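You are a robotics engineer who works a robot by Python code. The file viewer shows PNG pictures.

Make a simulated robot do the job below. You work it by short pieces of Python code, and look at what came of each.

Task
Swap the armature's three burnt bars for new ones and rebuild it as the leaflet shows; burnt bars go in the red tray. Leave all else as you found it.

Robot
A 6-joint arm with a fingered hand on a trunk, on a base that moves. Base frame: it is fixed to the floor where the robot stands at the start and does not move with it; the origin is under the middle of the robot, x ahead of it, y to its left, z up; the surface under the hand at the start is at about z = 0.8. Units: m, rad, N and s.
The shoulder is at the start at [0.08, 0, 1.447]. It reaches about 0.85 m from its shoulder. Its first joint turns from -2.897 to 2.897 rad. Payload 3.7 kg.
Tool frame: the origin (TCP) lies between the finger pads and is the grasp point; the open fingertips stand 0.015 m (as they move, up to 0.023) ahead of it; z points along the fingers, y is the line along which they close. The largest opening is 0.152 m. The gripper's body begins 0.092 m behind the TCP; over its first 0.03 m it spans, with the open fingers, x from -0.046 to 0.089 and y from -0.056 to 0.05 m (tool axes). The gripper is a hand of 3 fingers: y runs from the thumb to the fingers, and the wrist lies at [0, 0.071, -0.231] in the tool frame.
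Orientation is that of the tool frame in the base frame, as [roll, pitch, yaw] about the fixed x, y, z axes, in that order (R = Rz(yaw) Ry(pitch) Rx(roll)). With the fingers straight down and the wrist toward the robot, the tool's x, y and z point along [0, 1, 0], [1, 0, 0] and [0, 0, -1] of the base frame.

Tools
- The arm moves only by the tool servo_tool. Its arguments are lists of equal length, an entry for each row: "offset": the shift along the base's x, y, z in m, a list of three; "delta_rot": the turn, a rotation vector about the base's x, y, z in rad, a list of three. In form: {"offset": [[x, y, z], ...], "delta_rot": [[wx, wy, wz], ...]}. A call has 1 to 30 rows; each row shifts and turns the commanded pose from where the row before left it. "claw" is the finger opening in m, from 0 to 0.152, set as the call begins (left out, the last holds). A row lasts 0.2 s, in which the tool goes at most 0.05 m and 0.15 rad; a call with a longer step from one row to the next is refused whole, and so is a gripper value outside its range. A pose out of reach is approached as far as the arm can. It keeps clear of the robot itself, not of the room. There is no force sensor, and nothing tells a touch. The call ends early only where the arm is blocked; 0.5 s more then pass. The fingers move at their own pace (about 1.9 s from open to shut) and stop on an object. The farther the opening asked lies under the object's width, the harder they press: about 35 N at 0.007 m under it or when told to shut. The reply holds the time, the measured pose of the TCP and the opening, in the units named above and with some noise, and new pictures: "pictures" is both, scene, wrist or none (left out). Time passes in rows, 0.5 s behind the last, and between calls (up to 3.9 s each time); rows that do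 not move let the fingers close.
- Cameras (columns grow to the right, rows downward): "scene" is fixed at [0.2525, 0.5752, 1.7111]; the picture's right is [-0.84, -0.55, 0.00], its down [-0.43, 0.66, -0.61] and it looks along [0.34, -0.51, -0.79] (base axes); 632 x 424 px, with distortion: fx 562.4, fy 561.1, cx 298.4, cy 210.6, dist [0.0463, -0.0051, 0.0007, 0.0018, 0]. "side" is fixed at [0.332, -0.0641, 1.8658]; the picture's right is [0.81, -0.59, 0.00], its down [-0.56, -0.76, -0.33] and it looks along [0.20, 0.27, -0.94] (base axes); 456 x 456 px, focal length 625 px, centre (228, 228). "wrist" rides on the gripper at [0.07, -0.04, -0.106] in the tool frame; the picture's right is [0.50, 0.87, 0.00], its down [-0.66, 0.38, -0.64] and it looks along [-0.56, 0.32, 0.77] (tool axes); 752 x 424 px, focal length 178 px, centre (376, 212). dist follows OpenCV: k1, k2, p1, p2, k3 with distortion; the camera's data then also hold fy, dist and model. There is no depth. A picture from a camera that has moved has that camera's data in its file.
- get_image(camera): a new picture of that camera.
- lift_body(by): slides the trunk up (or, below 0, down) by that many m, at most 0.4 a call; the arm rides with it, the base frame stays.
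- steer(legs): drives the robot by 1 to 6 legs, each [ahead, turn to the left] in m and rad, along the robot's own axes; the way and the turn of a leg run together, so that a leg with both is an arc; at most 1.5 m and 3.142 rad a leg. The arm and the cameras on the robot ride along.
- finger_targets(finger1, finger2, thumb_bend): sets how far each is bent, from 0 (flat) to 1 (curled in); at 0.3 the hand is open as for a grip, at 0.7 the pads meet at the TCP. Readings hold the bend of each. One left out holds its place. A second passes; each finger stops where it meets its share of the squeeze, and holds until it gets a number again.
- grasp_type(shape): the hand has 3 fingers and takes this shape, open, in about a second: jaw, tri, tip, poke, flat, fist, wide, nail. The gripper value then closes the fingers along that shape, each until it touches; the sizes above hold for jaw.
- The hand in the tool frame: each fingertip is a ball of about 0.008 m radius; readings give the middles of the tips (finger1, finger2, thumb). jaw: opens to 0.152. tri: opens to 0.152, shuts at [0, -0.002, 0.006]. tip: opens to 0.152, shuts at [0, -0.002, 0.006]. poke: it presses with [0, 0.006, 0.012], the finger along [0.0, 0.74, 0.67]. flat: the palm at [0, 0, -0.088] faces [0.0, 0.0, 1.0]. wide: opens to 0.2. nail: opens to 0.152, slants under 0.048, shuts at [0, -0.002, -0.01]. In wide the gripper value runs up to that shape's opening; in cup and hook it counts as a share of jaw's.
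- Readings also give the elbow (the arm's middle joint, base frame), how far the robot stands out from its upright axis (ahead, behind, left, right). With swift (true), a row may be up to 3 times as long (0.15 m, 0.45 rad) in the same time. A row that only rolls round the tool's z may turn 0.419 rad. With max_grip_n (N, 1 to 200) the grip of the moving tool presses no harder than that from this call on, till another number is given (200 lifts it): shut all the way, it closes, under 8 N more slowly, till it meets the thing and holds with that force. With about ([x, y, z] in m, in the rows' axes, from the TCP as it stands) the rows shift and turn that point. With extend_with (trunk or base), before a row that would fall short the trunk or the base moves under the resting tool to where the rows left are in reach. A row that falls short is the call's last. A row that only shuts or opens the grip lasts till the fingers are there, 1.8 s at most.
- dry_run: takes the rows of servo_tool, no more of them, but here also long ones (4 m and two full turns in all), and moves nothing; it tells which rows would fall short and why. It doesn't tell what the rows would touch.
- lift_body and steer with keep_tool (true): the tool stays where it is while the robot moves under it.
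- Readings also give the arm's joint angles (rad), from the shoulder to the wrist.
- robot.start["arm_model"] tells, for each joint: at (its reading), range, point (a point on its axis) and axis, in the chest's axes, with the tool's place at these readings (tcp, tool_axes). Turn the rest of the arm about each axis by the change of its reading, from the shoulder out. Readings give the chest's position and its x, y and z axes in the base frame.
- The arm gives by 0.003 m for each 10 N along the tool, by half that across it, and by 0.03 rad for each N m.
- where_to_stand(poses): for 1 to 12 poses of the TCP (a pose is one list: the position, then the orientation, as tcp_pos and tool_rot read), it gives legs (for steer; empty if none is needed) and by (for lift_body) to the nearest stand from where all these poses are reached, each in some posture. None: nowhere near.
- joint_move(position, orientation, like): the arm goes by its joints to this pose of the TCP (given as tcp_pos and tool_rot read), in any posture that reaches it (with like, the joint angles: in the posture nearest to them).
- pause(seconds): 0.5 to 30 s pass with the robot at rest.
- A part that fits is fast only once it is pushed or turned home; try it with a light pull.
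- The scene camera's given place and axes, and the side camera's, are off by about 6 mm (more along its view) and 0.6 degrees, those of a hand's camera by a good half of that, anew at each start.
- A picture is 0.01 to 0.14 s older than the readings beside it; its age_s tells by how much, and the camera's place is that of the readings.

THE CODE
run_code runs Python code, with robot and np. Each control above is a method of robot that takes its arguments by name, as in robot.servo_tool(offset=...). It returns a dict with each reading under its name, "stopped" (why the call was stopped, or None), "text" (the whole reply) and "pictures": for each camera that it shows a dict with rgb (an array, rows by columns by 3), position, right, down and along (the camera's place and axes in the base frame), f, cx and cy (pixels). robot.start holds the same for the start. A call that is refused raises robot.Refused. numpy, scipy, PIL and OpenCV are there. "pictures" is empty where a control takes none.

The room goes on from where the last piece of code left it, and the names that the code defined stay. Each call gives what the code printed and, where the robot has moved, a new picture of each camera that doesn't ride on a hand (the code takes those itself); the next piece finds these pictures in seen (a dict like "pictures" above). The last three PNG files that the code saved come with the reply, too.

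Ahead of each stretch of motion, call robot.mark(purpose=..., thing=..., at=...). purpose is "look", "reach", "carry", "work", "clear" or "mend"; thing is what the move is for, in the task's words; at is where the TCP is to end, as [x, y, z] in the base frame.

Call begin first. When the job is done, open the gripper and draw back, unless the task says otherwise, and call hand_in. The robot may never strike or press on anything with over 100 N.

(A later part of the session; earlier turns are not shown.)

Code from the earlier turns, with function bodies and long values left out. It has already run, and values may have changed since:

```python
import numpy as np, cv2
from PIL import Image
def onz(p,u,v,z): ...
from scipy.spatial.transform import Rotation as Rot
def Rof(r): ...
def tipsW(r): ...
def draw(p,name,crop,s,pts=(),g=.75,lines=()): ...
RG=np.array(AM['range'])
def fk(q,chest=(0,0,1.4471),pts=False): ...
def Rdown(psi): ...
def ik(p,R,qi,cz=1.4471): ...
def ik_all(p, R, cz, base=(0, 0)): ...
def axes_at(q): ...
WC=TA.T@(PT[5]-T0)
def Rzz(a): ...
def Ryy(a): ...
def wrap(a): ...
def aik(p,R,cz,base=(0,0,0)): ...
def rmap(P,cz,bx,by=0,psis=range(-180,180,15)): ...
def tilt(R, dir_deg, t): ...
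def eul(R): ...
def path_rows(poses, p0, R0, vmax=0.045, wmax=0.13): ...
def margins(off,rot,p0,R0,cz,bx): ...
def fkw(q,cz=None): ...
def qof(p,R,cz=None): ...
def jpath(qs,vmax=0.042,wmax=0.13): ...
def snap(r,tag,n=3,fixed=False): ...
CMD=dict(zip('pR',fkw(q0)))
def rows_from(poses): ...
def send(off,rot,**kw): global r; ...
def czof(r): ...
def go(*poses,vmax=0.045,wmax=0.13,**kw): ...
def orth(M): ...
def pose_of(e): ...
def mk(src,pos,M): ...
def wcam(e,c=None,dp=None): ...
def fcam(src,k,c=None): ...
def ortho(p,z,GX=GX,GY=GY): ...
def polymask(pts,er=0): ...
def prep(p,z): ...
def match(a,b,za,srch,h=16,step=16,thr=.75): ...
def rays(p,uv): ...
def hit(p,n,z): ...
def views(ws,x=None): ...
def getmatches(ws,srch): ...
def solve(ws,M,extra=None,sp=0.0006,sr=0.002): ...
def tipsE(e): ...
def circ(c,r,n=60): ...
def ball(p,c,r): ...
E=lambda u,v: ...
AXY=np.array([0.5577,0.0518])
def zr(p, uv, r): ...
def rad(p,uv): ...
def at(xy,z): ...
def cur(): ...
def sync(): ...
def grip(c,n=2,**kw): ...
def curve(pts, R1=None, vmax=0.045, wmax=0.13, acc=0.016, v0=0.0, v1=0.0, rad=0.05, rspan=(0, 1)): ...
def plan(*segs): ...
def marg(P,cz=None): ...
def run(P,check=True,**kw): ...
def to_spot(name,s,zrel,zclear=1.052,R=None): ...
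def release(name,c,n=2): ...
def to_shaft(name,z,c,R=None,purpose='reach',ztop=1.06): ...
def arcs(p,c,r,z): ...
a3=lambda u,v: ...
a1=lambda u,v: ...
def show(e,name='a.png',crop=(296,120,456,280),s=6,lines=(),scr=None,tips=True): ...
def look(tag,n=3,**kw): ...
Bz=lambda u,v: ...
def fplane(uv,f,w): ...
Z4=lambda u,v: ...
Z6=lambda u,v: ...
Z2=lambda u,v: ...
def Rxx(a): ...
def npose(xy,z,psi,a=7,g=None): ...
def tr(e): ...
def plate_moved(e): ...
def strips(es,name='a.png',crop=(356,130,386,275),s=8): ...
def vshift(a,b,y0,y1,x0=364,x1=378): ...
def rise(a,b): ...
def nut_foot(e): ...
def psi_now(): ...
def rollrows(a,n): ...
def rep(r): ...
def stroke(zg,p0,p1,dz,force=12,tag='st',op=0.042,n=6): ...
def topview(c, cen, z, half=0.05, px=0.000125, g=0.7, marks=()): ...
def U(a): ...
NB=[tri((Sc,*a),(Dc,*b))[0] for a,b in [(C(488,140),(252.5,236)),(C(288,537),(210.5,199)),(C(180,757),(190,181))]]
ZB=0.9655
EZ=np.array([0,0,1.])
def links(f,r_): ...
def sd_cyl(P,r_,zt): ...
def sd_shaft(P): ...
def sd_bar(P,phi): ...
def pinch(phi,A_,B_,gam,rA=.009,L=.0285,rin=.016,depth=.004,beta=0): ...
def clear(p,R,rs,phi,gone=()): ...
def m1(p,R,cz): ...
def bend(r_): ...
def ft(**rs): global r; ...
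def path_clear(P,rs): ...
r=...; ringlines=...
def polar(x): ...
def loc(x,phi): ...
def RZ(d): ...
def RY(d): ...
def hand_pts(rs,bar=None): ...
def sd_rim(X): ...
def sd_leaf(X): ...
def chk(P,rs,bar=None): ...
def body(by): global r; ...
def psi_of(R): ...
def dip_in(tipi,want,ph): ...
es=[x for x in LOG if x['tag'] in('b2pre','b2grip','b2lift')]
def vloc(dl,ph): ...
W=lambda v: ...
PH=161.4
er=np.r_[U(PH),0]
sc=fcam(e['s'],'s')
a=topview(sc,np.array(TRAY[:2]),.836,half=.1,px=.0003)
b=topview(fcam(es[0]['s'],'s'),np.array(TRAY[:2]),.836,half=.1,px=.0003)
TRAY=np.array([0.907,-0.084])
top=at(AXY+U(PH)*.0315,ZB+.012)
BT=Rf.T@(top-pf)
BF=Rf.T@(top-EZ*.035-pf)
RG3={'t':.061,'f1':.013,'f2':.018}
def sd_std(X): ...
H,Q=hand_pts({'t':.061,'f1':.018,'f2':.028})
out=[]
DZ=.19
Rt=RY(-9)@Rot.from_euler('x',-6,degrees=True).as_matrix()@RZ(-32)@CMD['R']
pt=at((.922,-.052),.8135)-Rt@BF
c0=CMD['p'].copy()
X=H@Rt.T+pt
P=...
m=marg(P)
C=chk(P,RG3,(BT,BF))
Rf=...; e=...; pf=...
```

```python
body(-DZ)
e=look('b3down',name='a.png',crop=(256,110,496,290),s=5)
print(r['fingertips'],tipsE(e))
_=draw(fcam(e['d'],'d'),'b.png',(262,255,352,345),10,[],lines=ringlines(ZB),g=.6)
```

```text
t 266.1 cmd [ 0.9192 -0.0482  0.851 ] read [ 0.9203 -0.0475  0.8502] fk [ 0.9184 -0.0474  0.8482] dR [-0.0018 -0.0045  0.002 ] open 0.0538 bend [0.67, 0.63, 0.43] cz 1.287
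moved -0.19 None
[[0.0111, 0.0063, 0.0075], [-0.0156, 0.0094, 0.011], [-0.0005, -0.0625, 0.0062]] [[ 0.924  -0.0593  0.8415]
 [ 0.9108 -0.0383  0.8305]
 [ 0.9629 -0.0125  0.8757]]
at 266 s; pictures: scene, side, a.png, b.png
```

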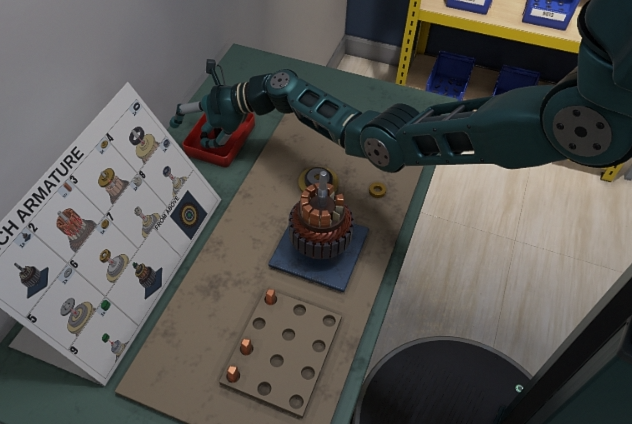

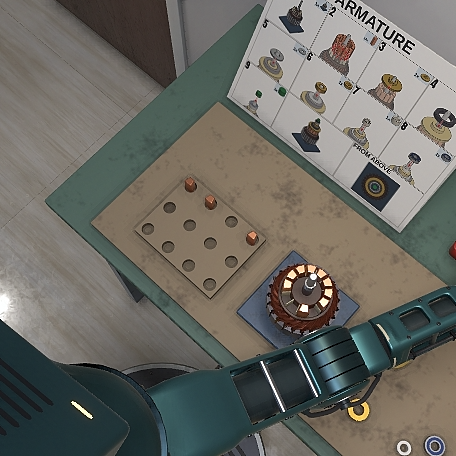

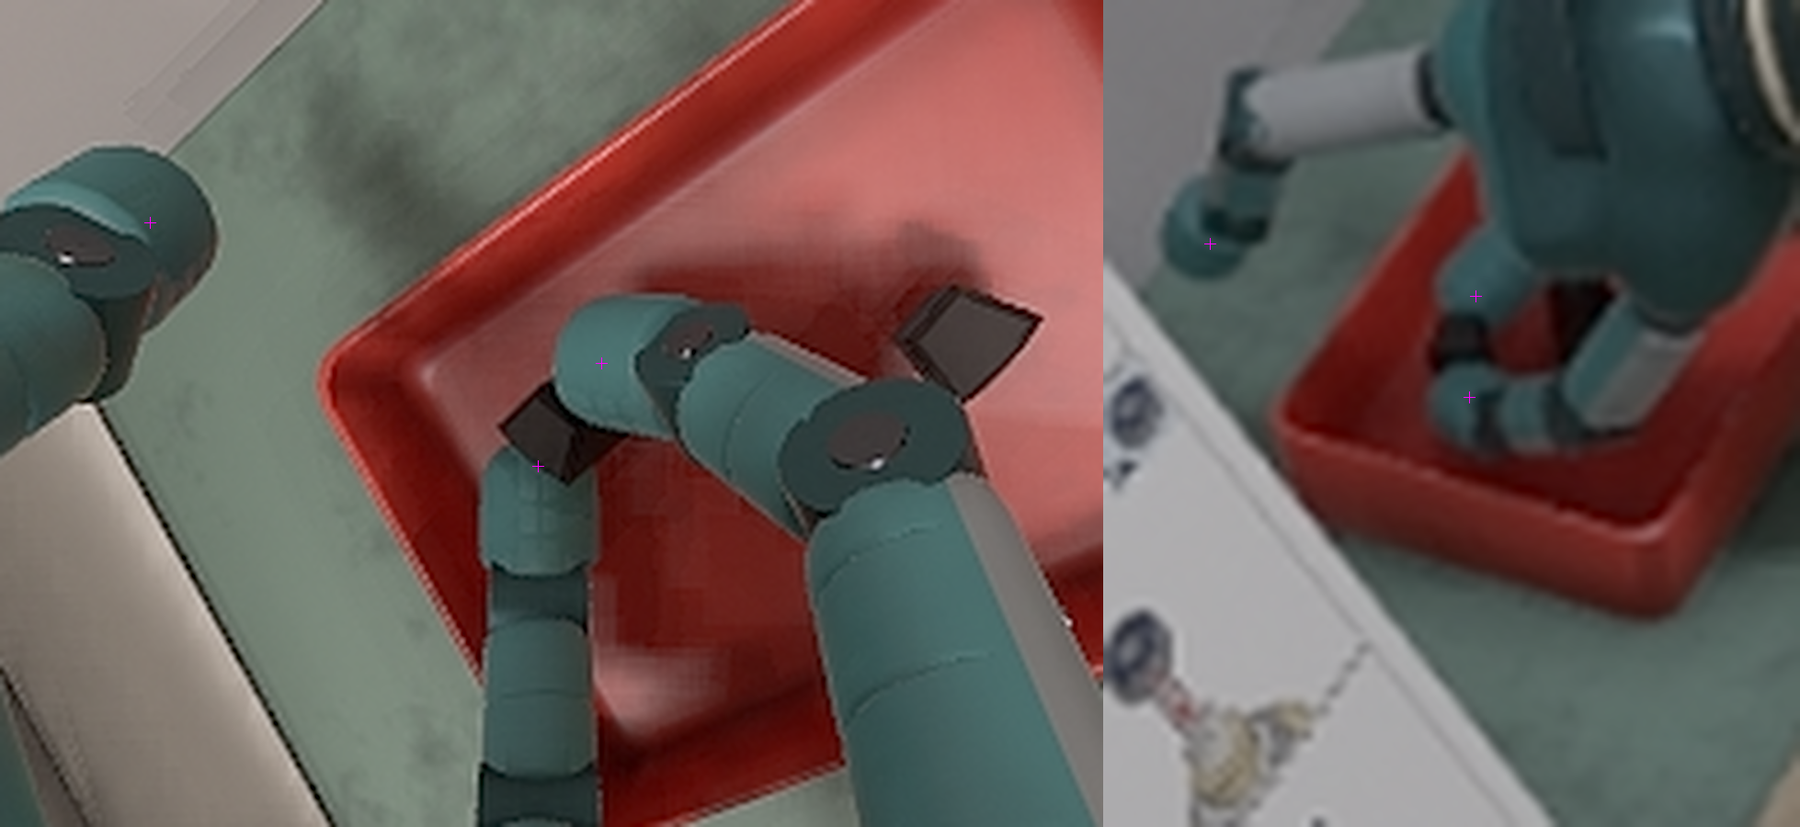

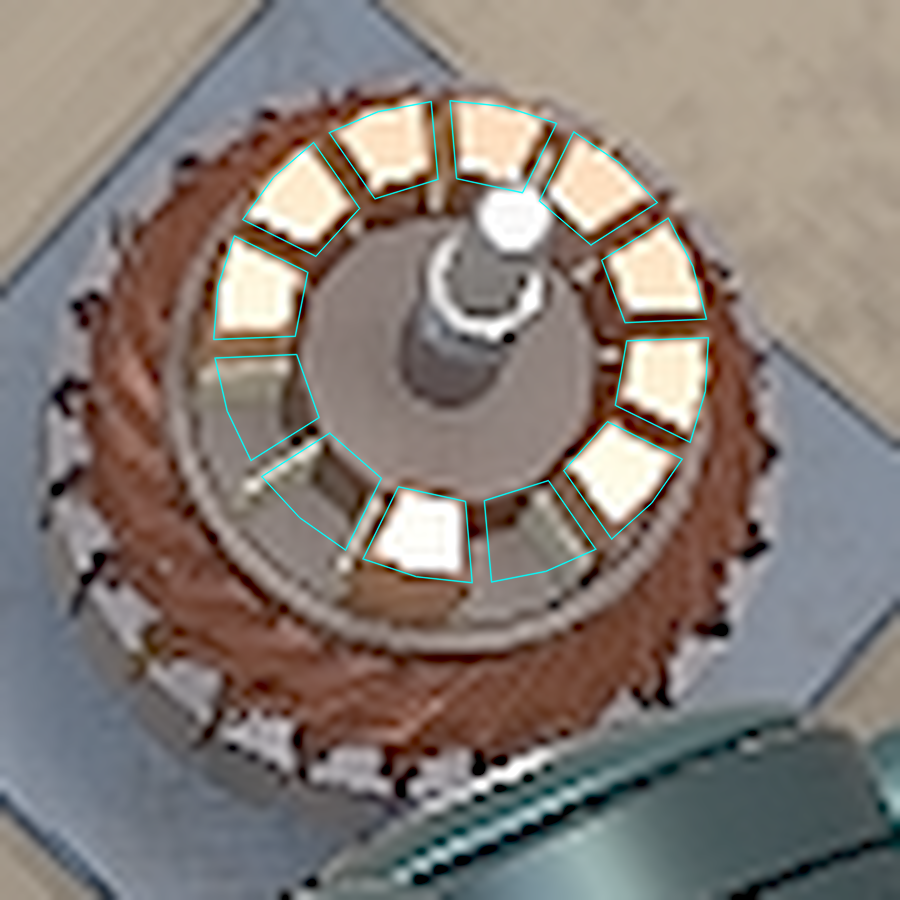

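```python
robot.mark(purpose='clear',thing='third burnt bar',at=[float(v) for v in CMD['p']+[0,0,DZ]])
ft(f1=.017,f2=.024)
e=look('b3rel',name='a.png',crop=(256,110,496,290),s=5)
print(RG)
OFF={'f1':-60,'f2':60,'t':180}
def gripR(phi,F,tr_=0,tt_=0):
    # F: finger on the wide face; tr_: lean of hand body outward, tt_: lean sideways
    R=Rdown(phi+OFF[F])
    return Rot.from_rotvec(np.radians(tr_)*np.r_[U(phi+90),0]+np.radians(tt_)*np.r_[U(phi),0]).as_matrix()@R
for cz in (1.477,1.42):
  for F in ('f1','f2'):
    for tr_,tt_ in ((0,0),(10,0),(-8,0),(0,10),(0,-10)):
        print(cz,F,tr_,tt_,'rack',[m1(at(b,.851),gripR(191.4,F,tr_,tt_),cz) for b in NB],'slots',[[m1(at(AXY+U(ph)*.0305,z),gripR(ph,F,tr_,tt_),cz) for z in(.98,1.01)] for ph in(161.4,191.4,251.4)])
```

```text
t 267.3 cmd [ 0.9192 -0.0482  0.851 ] read [ 0.9204 -0.0476  0.8505] fk [ 0.9187 -0.0473  0.849 ] dR [-0.0005 -0.0056  0.0014] open 0.0569 bend [0.65, 0.6, 0.43] cz 1.287
[[0.0156, 0.009, 0.0069], [-0.0229, 0.0124, 0.007], [-0.0005, -0.0625, 0.0062]] None
[[-2.8623  2.8623]
 [-1.1519  2.1642]
 [ 0.      0.    ]
 [ 0.0349  2.5656]
 [-2.8623  2.8623]
 [-2.0071  0.9599]
 [-3.002   3.002 ]]
1.477 f1 0 0 rack [(0.55, -1.5), (0.51, -1.2), None] slots [[(-0.03, -1.7), (-0.11, -1.8)], [(0.31, -2.1), (0.22, -2.2)], [(0.01, 3.0), (-0.0, 3.0)]]
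1.477 f1 10 0 rack [(0.61, -1.3), (0.55, -1.1), (0.3, -0.9)] slots [[(0.04, -1.5), (-0.03, -1.6)], [(0.41, -1.9), (0.32, -2.0)], [(0.12, 2.9), (0.07, 2.9)]]
1.477 f1 -8 0 rack [(0.53, -1.6), (0.19, -1.3), None] slots [[(-0.08, -1.8), (-0.17, -1.9)], [(0.21, -2.2), (0.11, -2.3)], [(-0.05, 3.0), (-0.04, 3.0)]]
1.477 f1 0 10 rack [(0.49, -1.4), None, None] slots [[(-0.09, -1.7), (-0.16, -1.8)], [(0.27, -2.0), (0.2, -2.1)], [(-0.01, 3.0), (-0.01, 3.0)]]
1.477 f1 0 -10 rack [(0.64, -1.6), (0.6, -1.3), (0.51, -1.2)] slots [[(0.05, -1.7), (-0.04, -1.7)], [(0.34, -2.2), (0.23, -2.2)], [(0.01, 3.0), (-0.01, 3.0)]]
1.477 f2 0 0 rack [(0.9, 2.1), (0.64, 2.4), (0.53, 2.5)] slots [[(0.42, 2.5), (0.33, 2.6)], [(0.26, 2.0), (0.17, 2.1)], [(-0.35, 1.2), (-0.43, 1.3)]]
1.477 f2 10 0 rack [(0.99, 2.0), (0.65, 2.4), (0.49, 2.5)] slots [[(0.36, 2.5), (0.26, 2.5)], [(0.4, 1.9), (0.31, 2.0)], [(-0.34, 1.1), (-0.41, 1.2)]]
1.477 f2 -8 0 rack [(0.85, 2.2), (0.64, 2.4), (0.56, 2.4)] slots [[(0.42, 2.6), (0.34, 2.6)], [(0.16, 2.1), (0.07, 2.2)], [(-0.36, 1.2), (-0.45, 1.3)]]
1.477 f2 0 10 rack [(0.73, 2.3), (0.46, 2.5), (0.35, 2.6)] slots [[(0.36, 2.6), (0.34, 2.7)], [(0.3, 2.1), (0.19, 2.1)], [(-0.26, 1.1), (-0.35, 1.2)]]
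1.477 f2 0 -10 rack [(0.93, 1.9), (0.86, 2.1), (0.76, 2.2)] slots [[(0.43, 2.4), (0.34, 2.5)], [(0.22, 2.0), (0.14, 2.1)], [(-0.41, 1.2), (-0.48, 1.3)]]
1.42 f1 0 0 rack [(0.38, -1.6), (0.33, -1.4), (0.37, -1.3)] slots [[(-0.18, -1.9), (-0.25, -2.0)], [(0.13, -2.2), (0.03, -2.3)], [(-0.01, 3.0), (-0.03, 3.0)]]
1.42 f1 10 0 rack [(0.45, -1.5), (0.36, -1.3), (0.37, -1.2)] slots [[(-0.1, -1.7), (-0.17, -1.8)], [(0.24, -2.1), (0.16, -2.2)], [(0.04, 3.0), (-0.01, 3.0)]]
1.42 f1 -8 0 rack [(0.33, -1.7), (0.33, -1.5), (0.39, -1.3)] slots [[(-0.24, -1.9), (-0.31, -2.0)], [(0.03, -2.3), (-0.06, -2.4)], [(-0.03, 3.0), (-0.02, 3.0)]]
1.42 f1 0 10 rack [(0.32, -1.6), (0.3, -1.3), None] slots [[(-0.21, -1.9), (-0.26, -2.0)], [(0.13, -2.2), (0.06, -2.3)], [(-0.01, 3.0), (-0.02, 3.0)]]
1.42 f1 0 -10 rack [(0.45, -1.7), (0.39, -1.4), (0.41, -1.3)] slots [[(-0.13, -1.8), (-0.22, -1.9)], [(0.13, -2.3), (0.01, -2.3)], [(-0.03, 3.0), (-0.06, 3.1)]]
1.42 f2 0 0 rack [(0.77, 2.2), (0.52, 2.5), (0.41, 2.6)] slots [[(0.26, 2.6), (0.18, 2.7)], [(0.09, 2.2), (-0.01, 2.3)], [(-0.5, 1.4), (-0.57, 1.5)]]
1.42 f2 10 0 rack [(0.85, 2.2), (0.54, 2.5), (0.4, 2.6)] slots [[(0.18, 2.6), (0.1, 2.6)], [(0.23, 2.0), (0.13, 2.1)], [(-0.47, 1.3), (-0.52, 1.5)]]
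1.42 f2 -8 0 rack [(0.66, 2.3), (0.51, 2.5), (0.42, 2.6)] slots [[(0.24, 2.7), (0.13, 2.7)], [(-0.01, 2.3), (-0.09, 2.4)], [(-0.53, 1.4), (-0.6, 1.6)]]
1.42 f2 0 10 rack [(0.65, 2.4), (0.41, 2.6), (0.3, 2.7)] slots [[(0.27, 2.7), (0.15, 2.7)], [(0.1, 2.2), (-0.02, 2.3)], [(-0.43, 1.3), (-0.51, 1.4)]]
1.42 f2 0 -10 rack [(0.77, 2.1), (0.67, 2.3), (0.56, 2.4)] slots [[(0.26, 2.6), (0.18, 2.6)], [(0.08, 2.2), (0.01, 2.3)], [(-0.54, 1.5), (-0.59, 1.6)]]
at 267 s; pictures: scene, side, a.png
```

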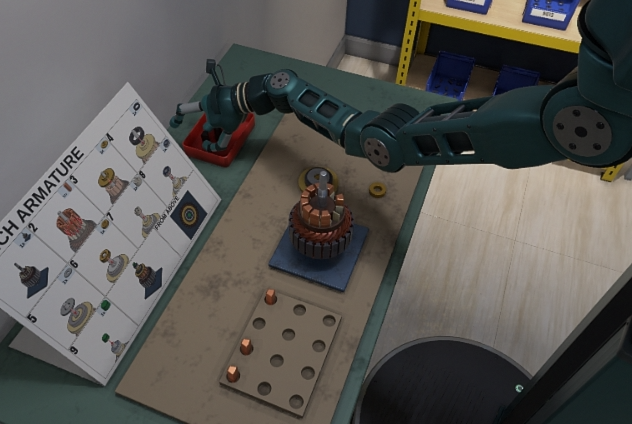

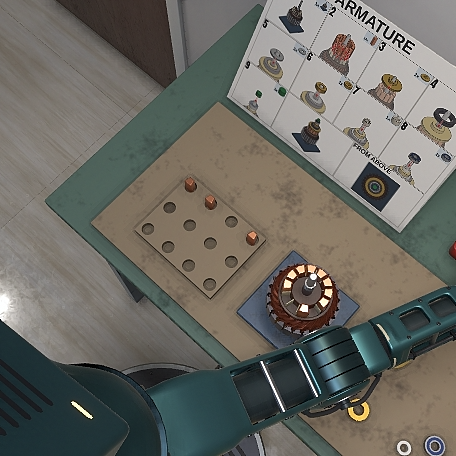

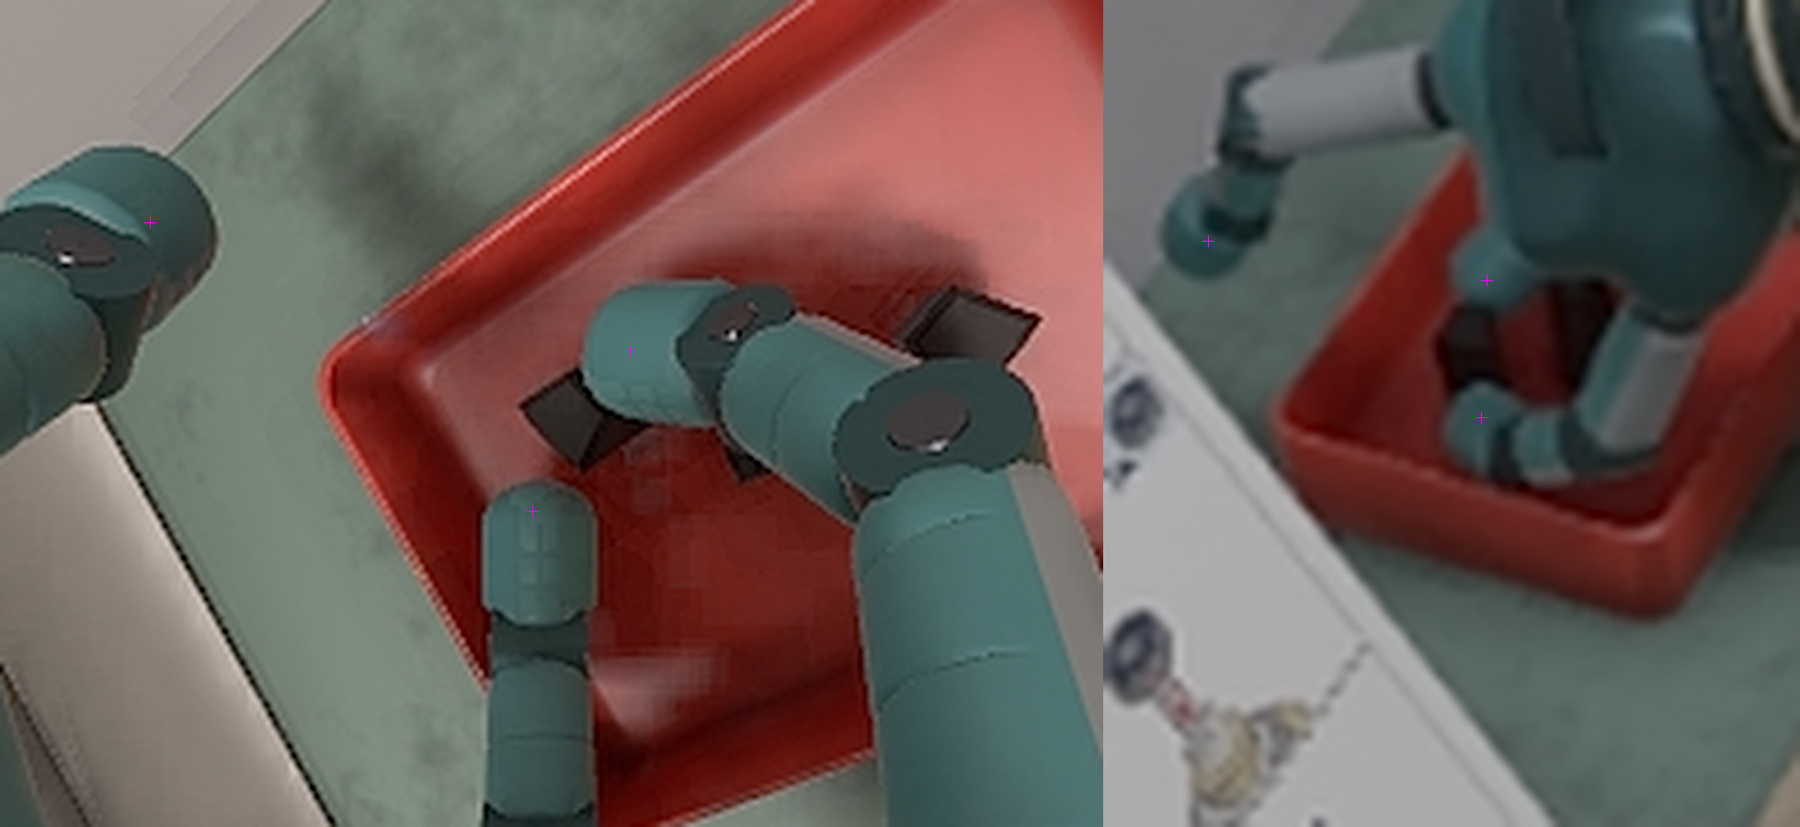

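```python
def mb(p,R,cz,b):
    o=aik(p,R,cz,b);return round(float(o[0][0]),2) if o else None
for bx in (0.1595,0.10,0.06,0.03,0.0,-0.03):
    b=(bx,0,0)
    print(bx,'slots',[[mb(at(AXY+U(ph)*.0305,z),gripR(ph,'f2'),1.477,b) for z in(.975,1.01)] for ph in(161.4,191.4,251.4)],
      'rack',[[mb(at(n,.851),gripR(191.4,'f2'),cz,b) for n in NB] for cz in(1.477,1.42)],
      'shaft',[mb(at(AXY,.982),Rdown(ps),1.477,b) for ps in(-162,-135,-88,-50)],
      'mat',[[mb(at(s,.812),Rdown(-135),cz,b) for s in((.6465,-.0845),(.534,-.1345),(.5955,-.248))] for cz in(1.477,1.42)])
```

```text
0.1595 slots [[0.44, 0.33], [0.28, 0.17], [-0.34, -0.43]] rack [[0.9, 0.64, 0.53], [0.77, 0.52, 0.41]] shaft [0.04, 0.51, 0.07, -0.29] mat [[0.63, 0.71, None], [0.77, 0.53, 0.59]]
0.1 slots [[0.48, 0.43], [0.31, 0.2], [-0.26, -0.36]] rack [[0.86, 0.69, 0.51], [0.79, 0.65, 0.56]] shaft [0.07, 0.56, 0.12, -0.22] mat [[None, 0.79, None], [0.63, 0.63, 0.2]]
0.06 slots [[0.5, 0.45], [0.34, 0.24], [-0.19, -0.29]] rack [[0.6, 0.36, None], [0.83, 0.75, 0.65]] shaft [0.08, 0.59, 0.17, -0.15] mat [[None, 0.56, None], [None, 0.7, None]]
0.03 slots [[0.51, 0.46], [0.37, 0.28], [-0.12, -0.23]] rack [[0.26, None, None], [0.75, 0.58, 0.38]] shaft [0.1, 0.61, 0.22, -0.07] mat [[None, 0.26, None], [None, 0.77, None]]
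0.0 slots [[0.53, 0.48], [0.42, 0.32], [-0.01, -0.14]] rack [[None, None, None], [0.49, 0.2, None]] shaft [0.11, 0.63, 0.28, 0.04] mat [[None, None, None], [None, 0.57, None]]
-0.03 slots [[0.56, 0.51], [0.47, 0.37], [None, 0.01]] rack [[None, None, None], [None, None, None]] shaft [0.12, 0.67, 0.37, None] mat [[None, None, None], [None, 0.2, None]]
at 267 s; pictures: none, as the robot has not moved
```

```python
pss=list(range(130,-171,-20))
print(' '*22,pss)
for cz in (1.477,):
  for q in [(0.568,0.195,.89),(0.568,0.195,.92),(0.549,0.294,.89),(0.549,0.294,.92),(0.54,0.34,.89),(0.54,0.34,.93),(0.62,0.25,.89),(0.62,0.25,.93),(0.66,0.17,.92),(0.60,0.32,.93),(0.66,0.25,.96)]:
    print(q,[m1(q,Rdown(ps),cz) and m1(q,Rdown(ps),cz)[0] for ps in pss])
for yaw in (0,5,10):
  for tr_ in (0,6,12):
    R_=RZ(yaw)@gripR(251.4,'f1',tr_)
    print(yaw,tr_,[m1(at(AXY+U(251.4)*rr,z),R_,1.477) for rr,z in((.0305,.975),(.0305,1.01),(.06,1.0))])
```

```text
[130, 110, 90, 70, 50, 30, 10, -10, -30, -50, -70, -90, -110, -130, -150, -170]
(0.568, 0.195, 0.89) [0.42, 0.23, 0.09, -0.02, -0.08, -0.1, -0.08, -0.01, 0.09, 0.24, 0.43, 0.64, 0.78, 0.35, -0.12, 0.39]
(0.568, 0.195, 0.92) [0.33, 0.14, -0.02, -0.14, -0.21, -0.23, -0.21, -0.13, -0.01, 0.15, 0.34, 0.54, 0.72, 0.31, -0.12, 0.34]
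(0.549, 0.294, 0.89) [0.38, 0.25, 0.19, 0.06, None, None, 0.19, 0.2, 0.29, 0.44, 0.62, 0.82, 0.52, 0.03, 0.21, 0.68]
(0.549, 0.294, 0.92) [0.28, 0.13, 0.03, -0.03, -0.04, -0.04, -0.01, 0.06, 0.18, 0.34, 0.53, 0.72, 0.47, 0.02, 0.18, 0.62]
(0.54, 0.34, 0.89) [0.43, 0.02, None, None, None, None, None, None, 0.42, 0.55, 0.72, 0.85, 0.42, -0.1, 0.35, 0.79]
(0.54, 0.34, 0.93) [0.27, 0.16, 0.11, None, None, None, 0.11, 0.14, 0.25, 0.41, 0.59, 0.76, 0.36, -0.1, 0.29, 0.71]
(0.62, 0.25, 0.89) [0.54, 0.4, None, None, None, None, None, None, 0.06, 0.45, 0.59, 0.77, 0.76, 0.3, -0.05, 0.46]
(0.62, 0.25, 0.93) [0.4, 0.25, 0.14, 0.13, None, None, None, 0.12, 0.17, 0.29, 0.46, 0.64, 0.67, 0.25, -0.06, 0.4]
(0.66, 0.17, 0.92) [0.53, 0.36, 0.23, 0.18, None, None, None, None, 0.18, 0.25, 0.39, 0.56, 0.75, 0.51, 0.06, 0.15]
(0.6, 0.32, 0.93) [0.41, 0.26, None, None, None, None, None, None, 0.33, 0.43, 0.59, 0.77, 0.52, 0.07, 0.14, 0.59]
(0.66, 0.25, 0.96) [0.41, 0.27, 0.21, None, None, None, None, None, 0.21, 0.28, 0.42, 0.59, 0.69, 0.29, -0.12, 0.32]
0 0 [(0.01, 3.0), (-0.0, 3.0), (0.11, 2.9)]
0 6 [(0.08, 2.9), (0.04, 3.0), (0.16, 2.8)]
0 12 [(0.15, 2.9), (0.09, 2.9), (0.22, 2.8)]
5 0 [(0.12, 2.9), (0.1, 2.9), (0.21, 2.8)]
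5 6 [(0.18, 2.8), (0.14, 2.9), (0.25, 2.7)]
5 12 [(0.25, 2.7), (0.19, 2.8), (0.31, 2.7)]
10 0 [(0.22, 2.8), (0.19, 2.8), (0.3, 2.7)]
10 6 [(0.28, 2.7), (0.23, 2.8), (0.34, 2.7)]
10 12 [(0.34, 2.7), (0.27, 2.7), (0.39, 2.6)]
at 267 s; pictures: none, as the robot has not moved
```

```python
body(DZ)
ZN=.849
Rp=gripR(191.4,'f2');pp=at(NB[2],ZN+.002)
robot.mark(purpose='reach',thing='first new bar',at=[float(v) for v in pp])
r=robot.grasp_type(shape='jaw');rep(r)
P=plan(dict(pts=[(0.69,-0.03,1.02),(0.66,0.16,0.97),at(NB[2],0.92),at(NB[2],ZN+.028)],R1=Rp,rspan=(0,.45),rad=.07,acc=.012))
m=marg(P);C=chk(P,{'t':.06,'f1':.06,'f2':.06});print(len(P),m,C)
if min(m)>.06 and C[:2].min()>=15 and C[3].min()>20:
    run(P,claw=0.04)
    e=look('n1pre',name='a.png',crop=(316,130,436,230),s=8)
    print(r['fingertips'])
```

```text
t 270.1 cmd [ 0.9192 -0.0482  1.041 ] read [ 0.9206 -0.0486  1.0387] fk [ 0.9188 -0.0472  1.0384] dR [-0.0009 -0.005   0.0028] open 0.0569 bend [0.65, 0.61, 0.43] cz 1.477
moved 0.19 None
t 271.0 cmd [ 0.9192 -0.0482  1.041 ] read [ 0.9198 -0.0486  1.0381] fk [ 0.9182 -0.047   1.0381] dR [ 0.0001 -0.0033  0.0024] open 0.1421 bend [0.31, 0.3, 0.33] cz 1.477
19 [0.57, 0.69, 0.84, 0.88, 0.7, 0.54, 0.42, 0.36, 0.37, 0.45, 0.53, 0.61, 0.68, 0.62, 0.53, 0.45, 0.42, 0.45, 0.47] [[233 231 225 190 155 122  88  55  38  45  72 104 123 140 159 180 189 182 180]
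 [253 237 212 180 146 110  73  41  24  24  47  78 111 129 153 178 195 187 183]
 [164 163 164 175 186 194 200 197 196 205 224 252 285 322 359 394 412 410 409]
 [ 89  84  79  83 102 128 150 157 150 143 140 141 148 157 166 176 173 166 163]]
t 275.4 cmd [0.5385 0.3429 0.877 ] read [0.5399 0.345  0.8734] fk [0.5387 0.3449 0.8746] dR [ 0.0021 -0.005  -0.0027] open 0.0407 bend [0.6, 0.6, 0.59] cz 1.477
[[0.0241, 0.0141, 0.0052], [-0.0232, 0.0139, 0.0065], [0.0006, -0.0281, 0.0058]]
at 275 s; pictures: scene, side, a.png
```

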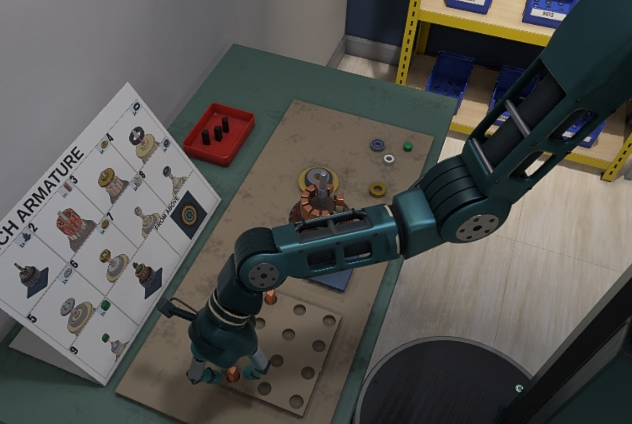

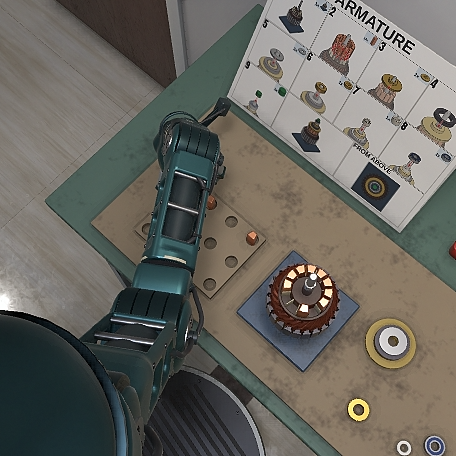

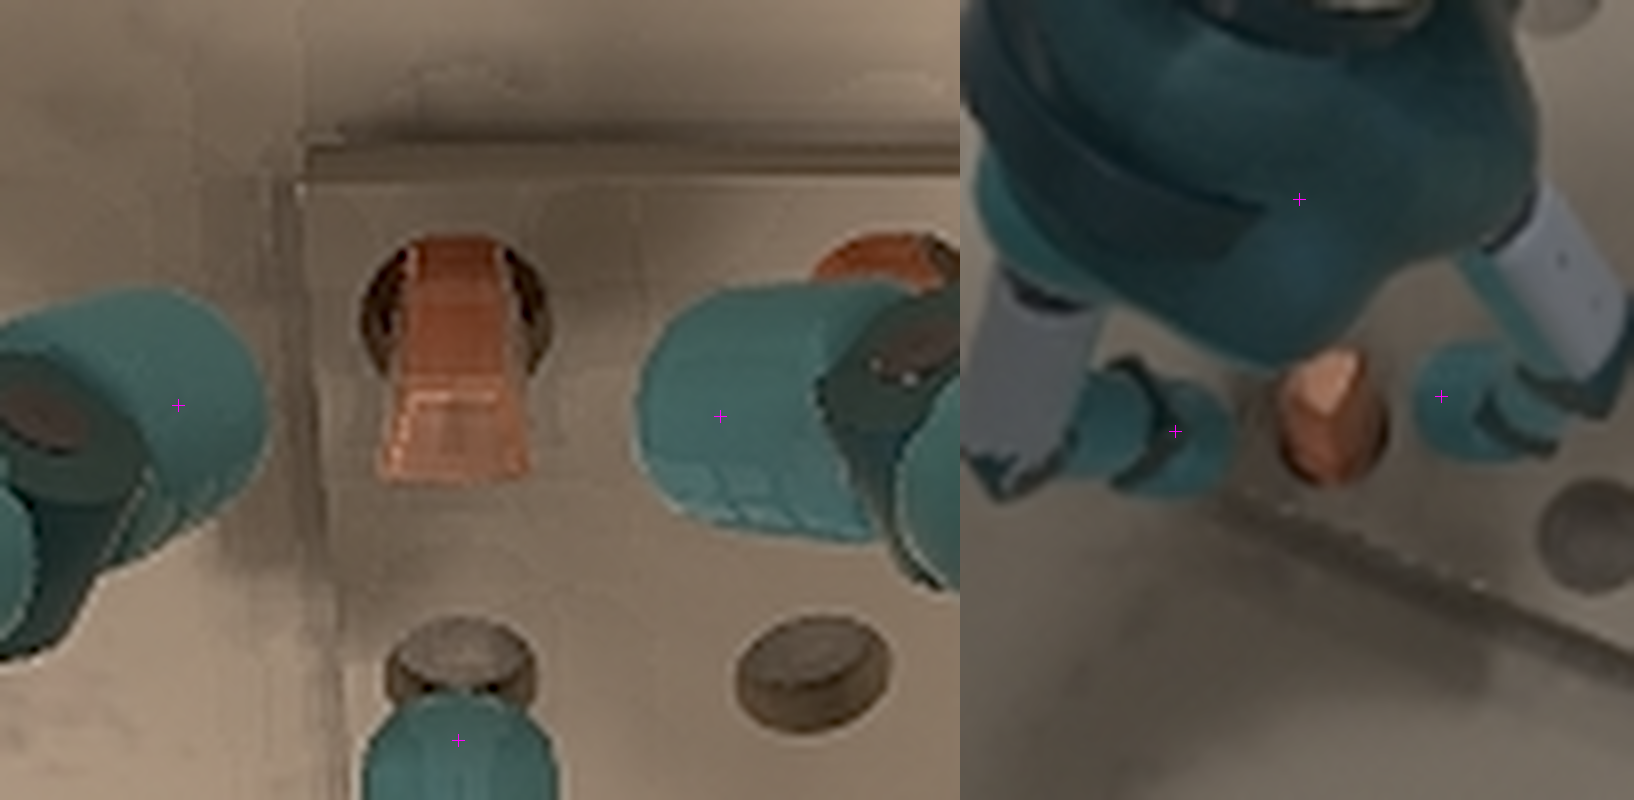

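```python
BV=np.array([[.024,-.005],[.024,.005],[.0357,.0081],[.0366,0],[.0357,-.0081],[.024,-.005]])-[.0305,0]
def barlines(c,phi,h=.035,Rb=np.eye(3)):
    V=np.c_[np.outer(BV[:,0],U(phi))+np.outer(BV[:,1],U(phi+90)),np.zeros(6)]
    L=[V,V-EZ*h]+[np.array([v,v-EZ*h]) for v in V[[0,1,2,4]]]
    return [np.array(c)+l@Rb.T for l in L]
cw=wcam(e);px=lambda u,v,x0=316,y0=130,s=8:(x0+(u+.5)/s-.5,y0+(v+.5)/s-.5)
pf,Rf=cur()
def rel(X,phi=191.4): d=X-pf;return np.round([d[:2]@U(phi)*1e3,d[:2]@U(phi+90)*1e3,X[2]*1e3],1)
for z in (.846,.849,.852):
    print(z,[rel(onz(cw,*px(*q),z)) for q in((404,378),(508,378),(378,480),(534,480))])
for z in (.820,.823,.826):
    print(z,[rel(onz(cw,*px(*q),z)) for q in((360,318),(552,318),(456,234))])
show(e,'a.png',crop=(346,150,406,200),s=16,lines=barlines(at(NB[2],ZN),191.4)+[circ(at(NB[2],.823),.0115)],scr=(215,355,255,390))
```

```text
0.846 [array([ -4.9,  -5.2, 846. ]), array([ -4.8,   5.8, 846. ]), array([  7.8,  -8.6, 846. ]), array([  7.9,   8.8, 846. ])]
0.849 [array([ -6.5,  -5. , 849. ]), array([ -6.5,   5.7, 849. ]), array([  5.9,  -8.3, 849. ]), array([  6. ,   8.7, 849. ])]
0.852 [array([ -8.1,  -4.8, 852. ]), array([ -8.1,   5.7, 852. ]), array([  4. ,  -8.1, 852. ]), array([  4. ,   8.6, 852. ])]
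0.82 [array([  1.1, -11.9, 820. ]), array([  1.1,  11.7, 820. ]), array([ -9.6,   0. , 820. ])]
0.823 [array([ -0.4, -11.6, 823. ]), array([ -0.4,  11.5, 823. ]), array([-10.9,   0.1, 823. ])]
0.826 [array([ -1.9, -11.3, 826. ]), array([ -1.9,  11.3, 826. ]), array([-12.2,   0.1, 826. ])]
at 275 s; pictures: a.png
```

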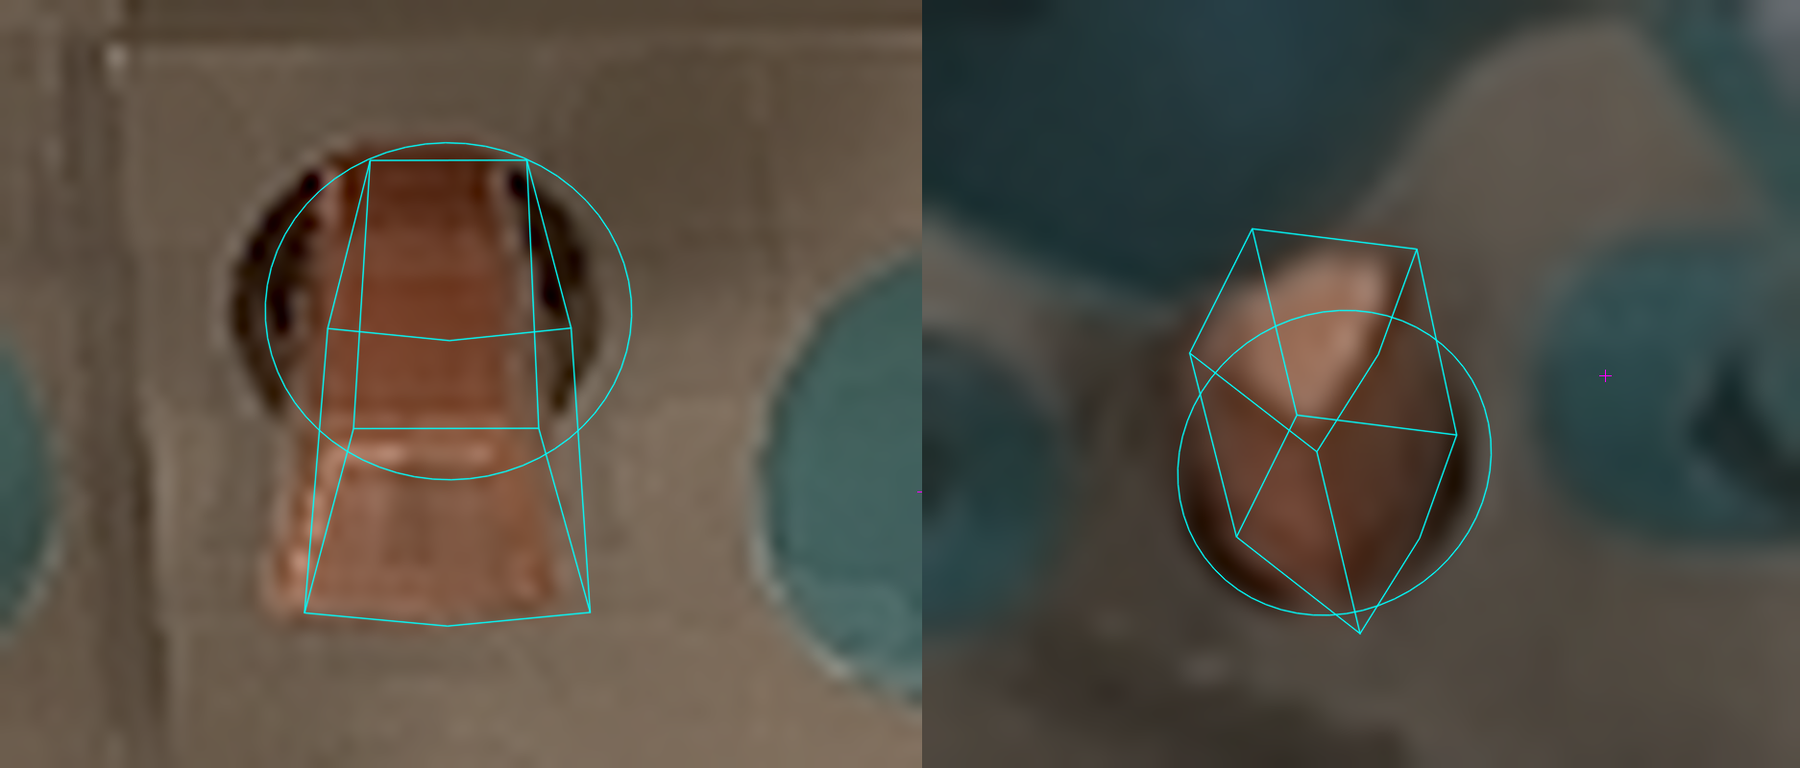

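```python
def descend(z,dxy=(0,0),claw=None,v=.012):
    d=np.r_[dxy,z-cur()[0][2]];kw={} if claw is None else dict(claw=claw)
    return run(plan(dict(pts=[CMD['p']+d],vmax=v,acc=.006)),**kw)
descend(.8505,U(191.4)*-.0003+U(281.4)*.0002)
e0=snap(r,'n1at',2)
grip(0.0,2,max_grip_n=12)
e1=snap(r,'n1grip',2);print(r['fingertips'])
robot.mark(purpose='carry',thing='first new bar',at=[float(v) for v in at(AXY+U(161.4)*.0305,.981)])
send([[0,0,.004],[0,0,.007],[0,0,.009]],[[0,0,0]]*3)
e=look('n1lift',name='a.png',crop=(336,140,416,230),s=9);print(r['fingertips'])
Image.fromarray(np.hstack([draw(wcam(x),None,(346,150,406,225),10,tipsE(x)) for x in(e0,e1,e)])).save('b.png')
```

```text
t 276.6 cmd [0.5389 0.3428 0.8529] read [0.5397 0.3442 0.8511] fk [0.5381 0.3442 0.8506] dR [ 0.0009 -0.0046 -0.0025] open 0.0407 bend [0.6, 0.6, 0.59] cz 1.477
t 278.5 cmd [0.5389 0.3428 0.8529] read [0.5395 0.3441 0.8511] fk [0.5373 0.3435 0.8503] dR [-0.0003 -0.0032 -0.0017] open 0.0103 bend [0.65, 0.69, 0.68] cz 1.477
[[0.0152, 0.0089, 0.0064], [-0.009, 0.0054, 0.0058], [-0.0007, -0.0111, 0.0052]]
t 279.6 cmd [0.5389 0.3428 0.8729] read [0.5391 0.3431 0.8719] fk [0.5378 0.3422 0.8705] dR [-0.0011 -0.0053 -0.0013] open 0.0092 bend [0.66, 0.7, 0.68] cz 1.477
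[[0.014, 0.0078, 0.0058], [-0.0081, 0.0047, 0.0042], [0.0001, -0.0108, 0.0054]]
at 280 s; pictures: scene, side, a.png, b.png
```

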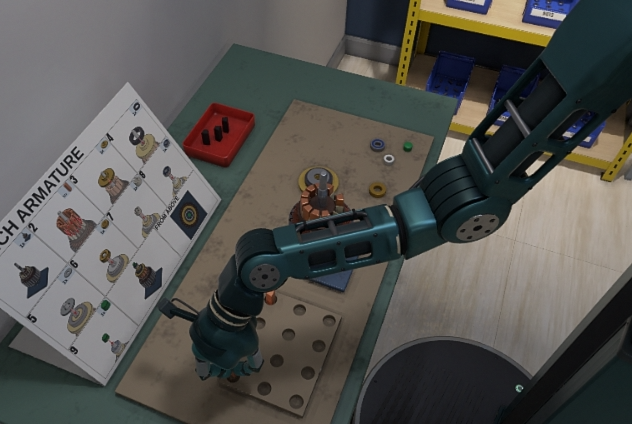

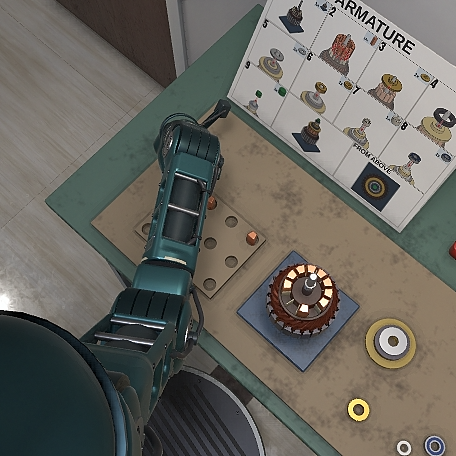

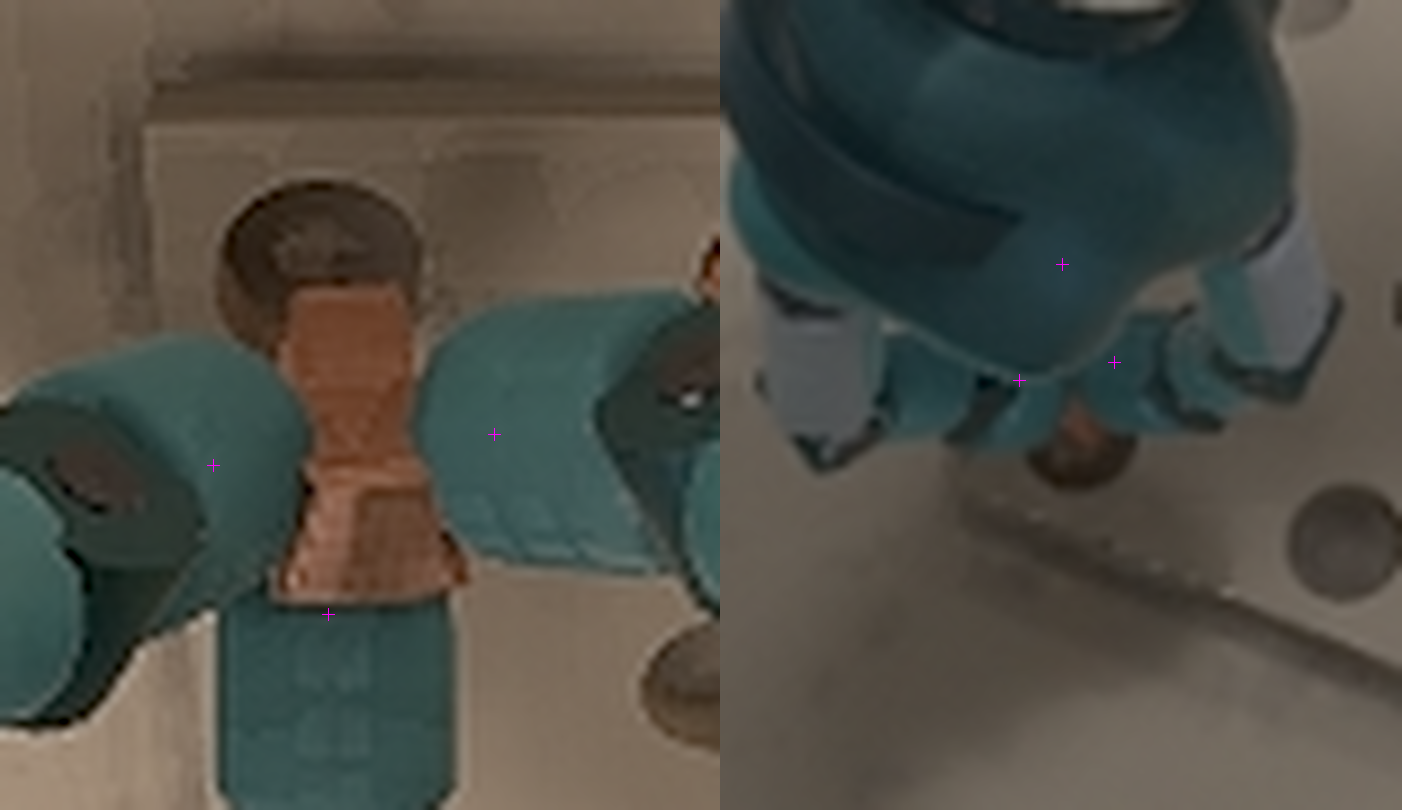

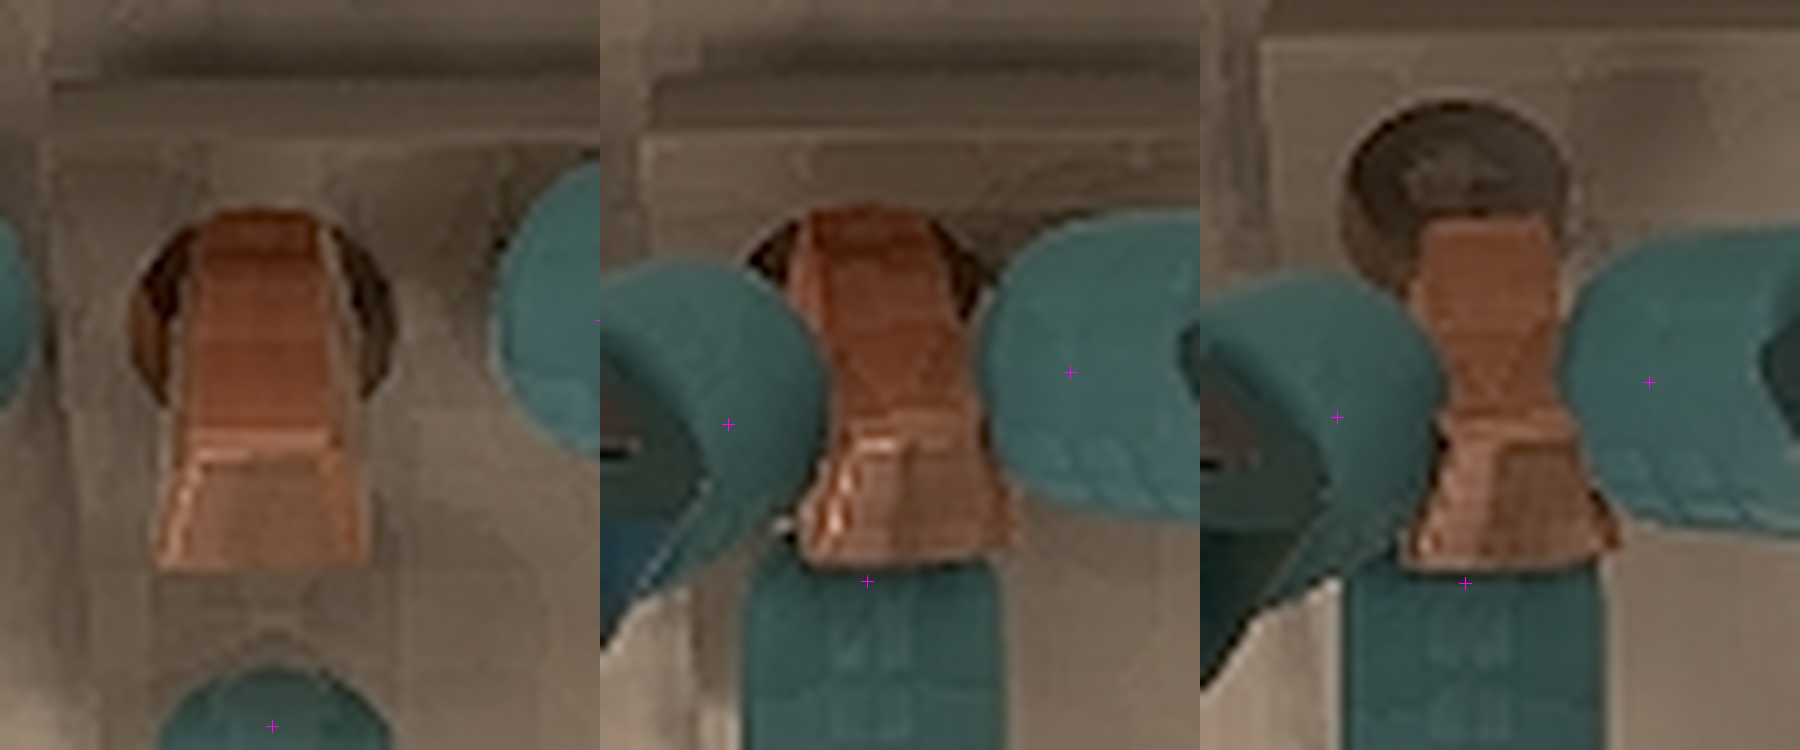

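```python
e=snap(r,'n1held',6,fixed=False)
def zoom(e,crop=(356,165,396,213),s=20,lines=(),name='a.png',g=.6):
    im=draw(wcam(e),None,crop,s,[],g=g,lines=lines)
    for k in range(crop[0],crop[2]):
        if k%5==0: u=int((k-crop[0]+.5)*s);cv2.line(im,(u,0),(u,12),(255,255,0),1);cv2.putText(im,str(k),(u-14,26),0,.45,(255,255,0),1)
    for k in range(crop[1],crop[3]):
        if k%5==0: v=int((k-crop[1]+.5)*s);cv2.line(im,(0,v),(12,v),(255,255,0),1);cv2.putText(im,str(k),(14,v+5),0,.45,(255,255,0),1)
    if name: Image.fromarray(im).save(name)
    return im
Image.fromarray(np.hstack([zoom(e0,name=None),zoom(e,name=None)])).save('a.png')
```

```text
at 280 s; pictures: a.png
```

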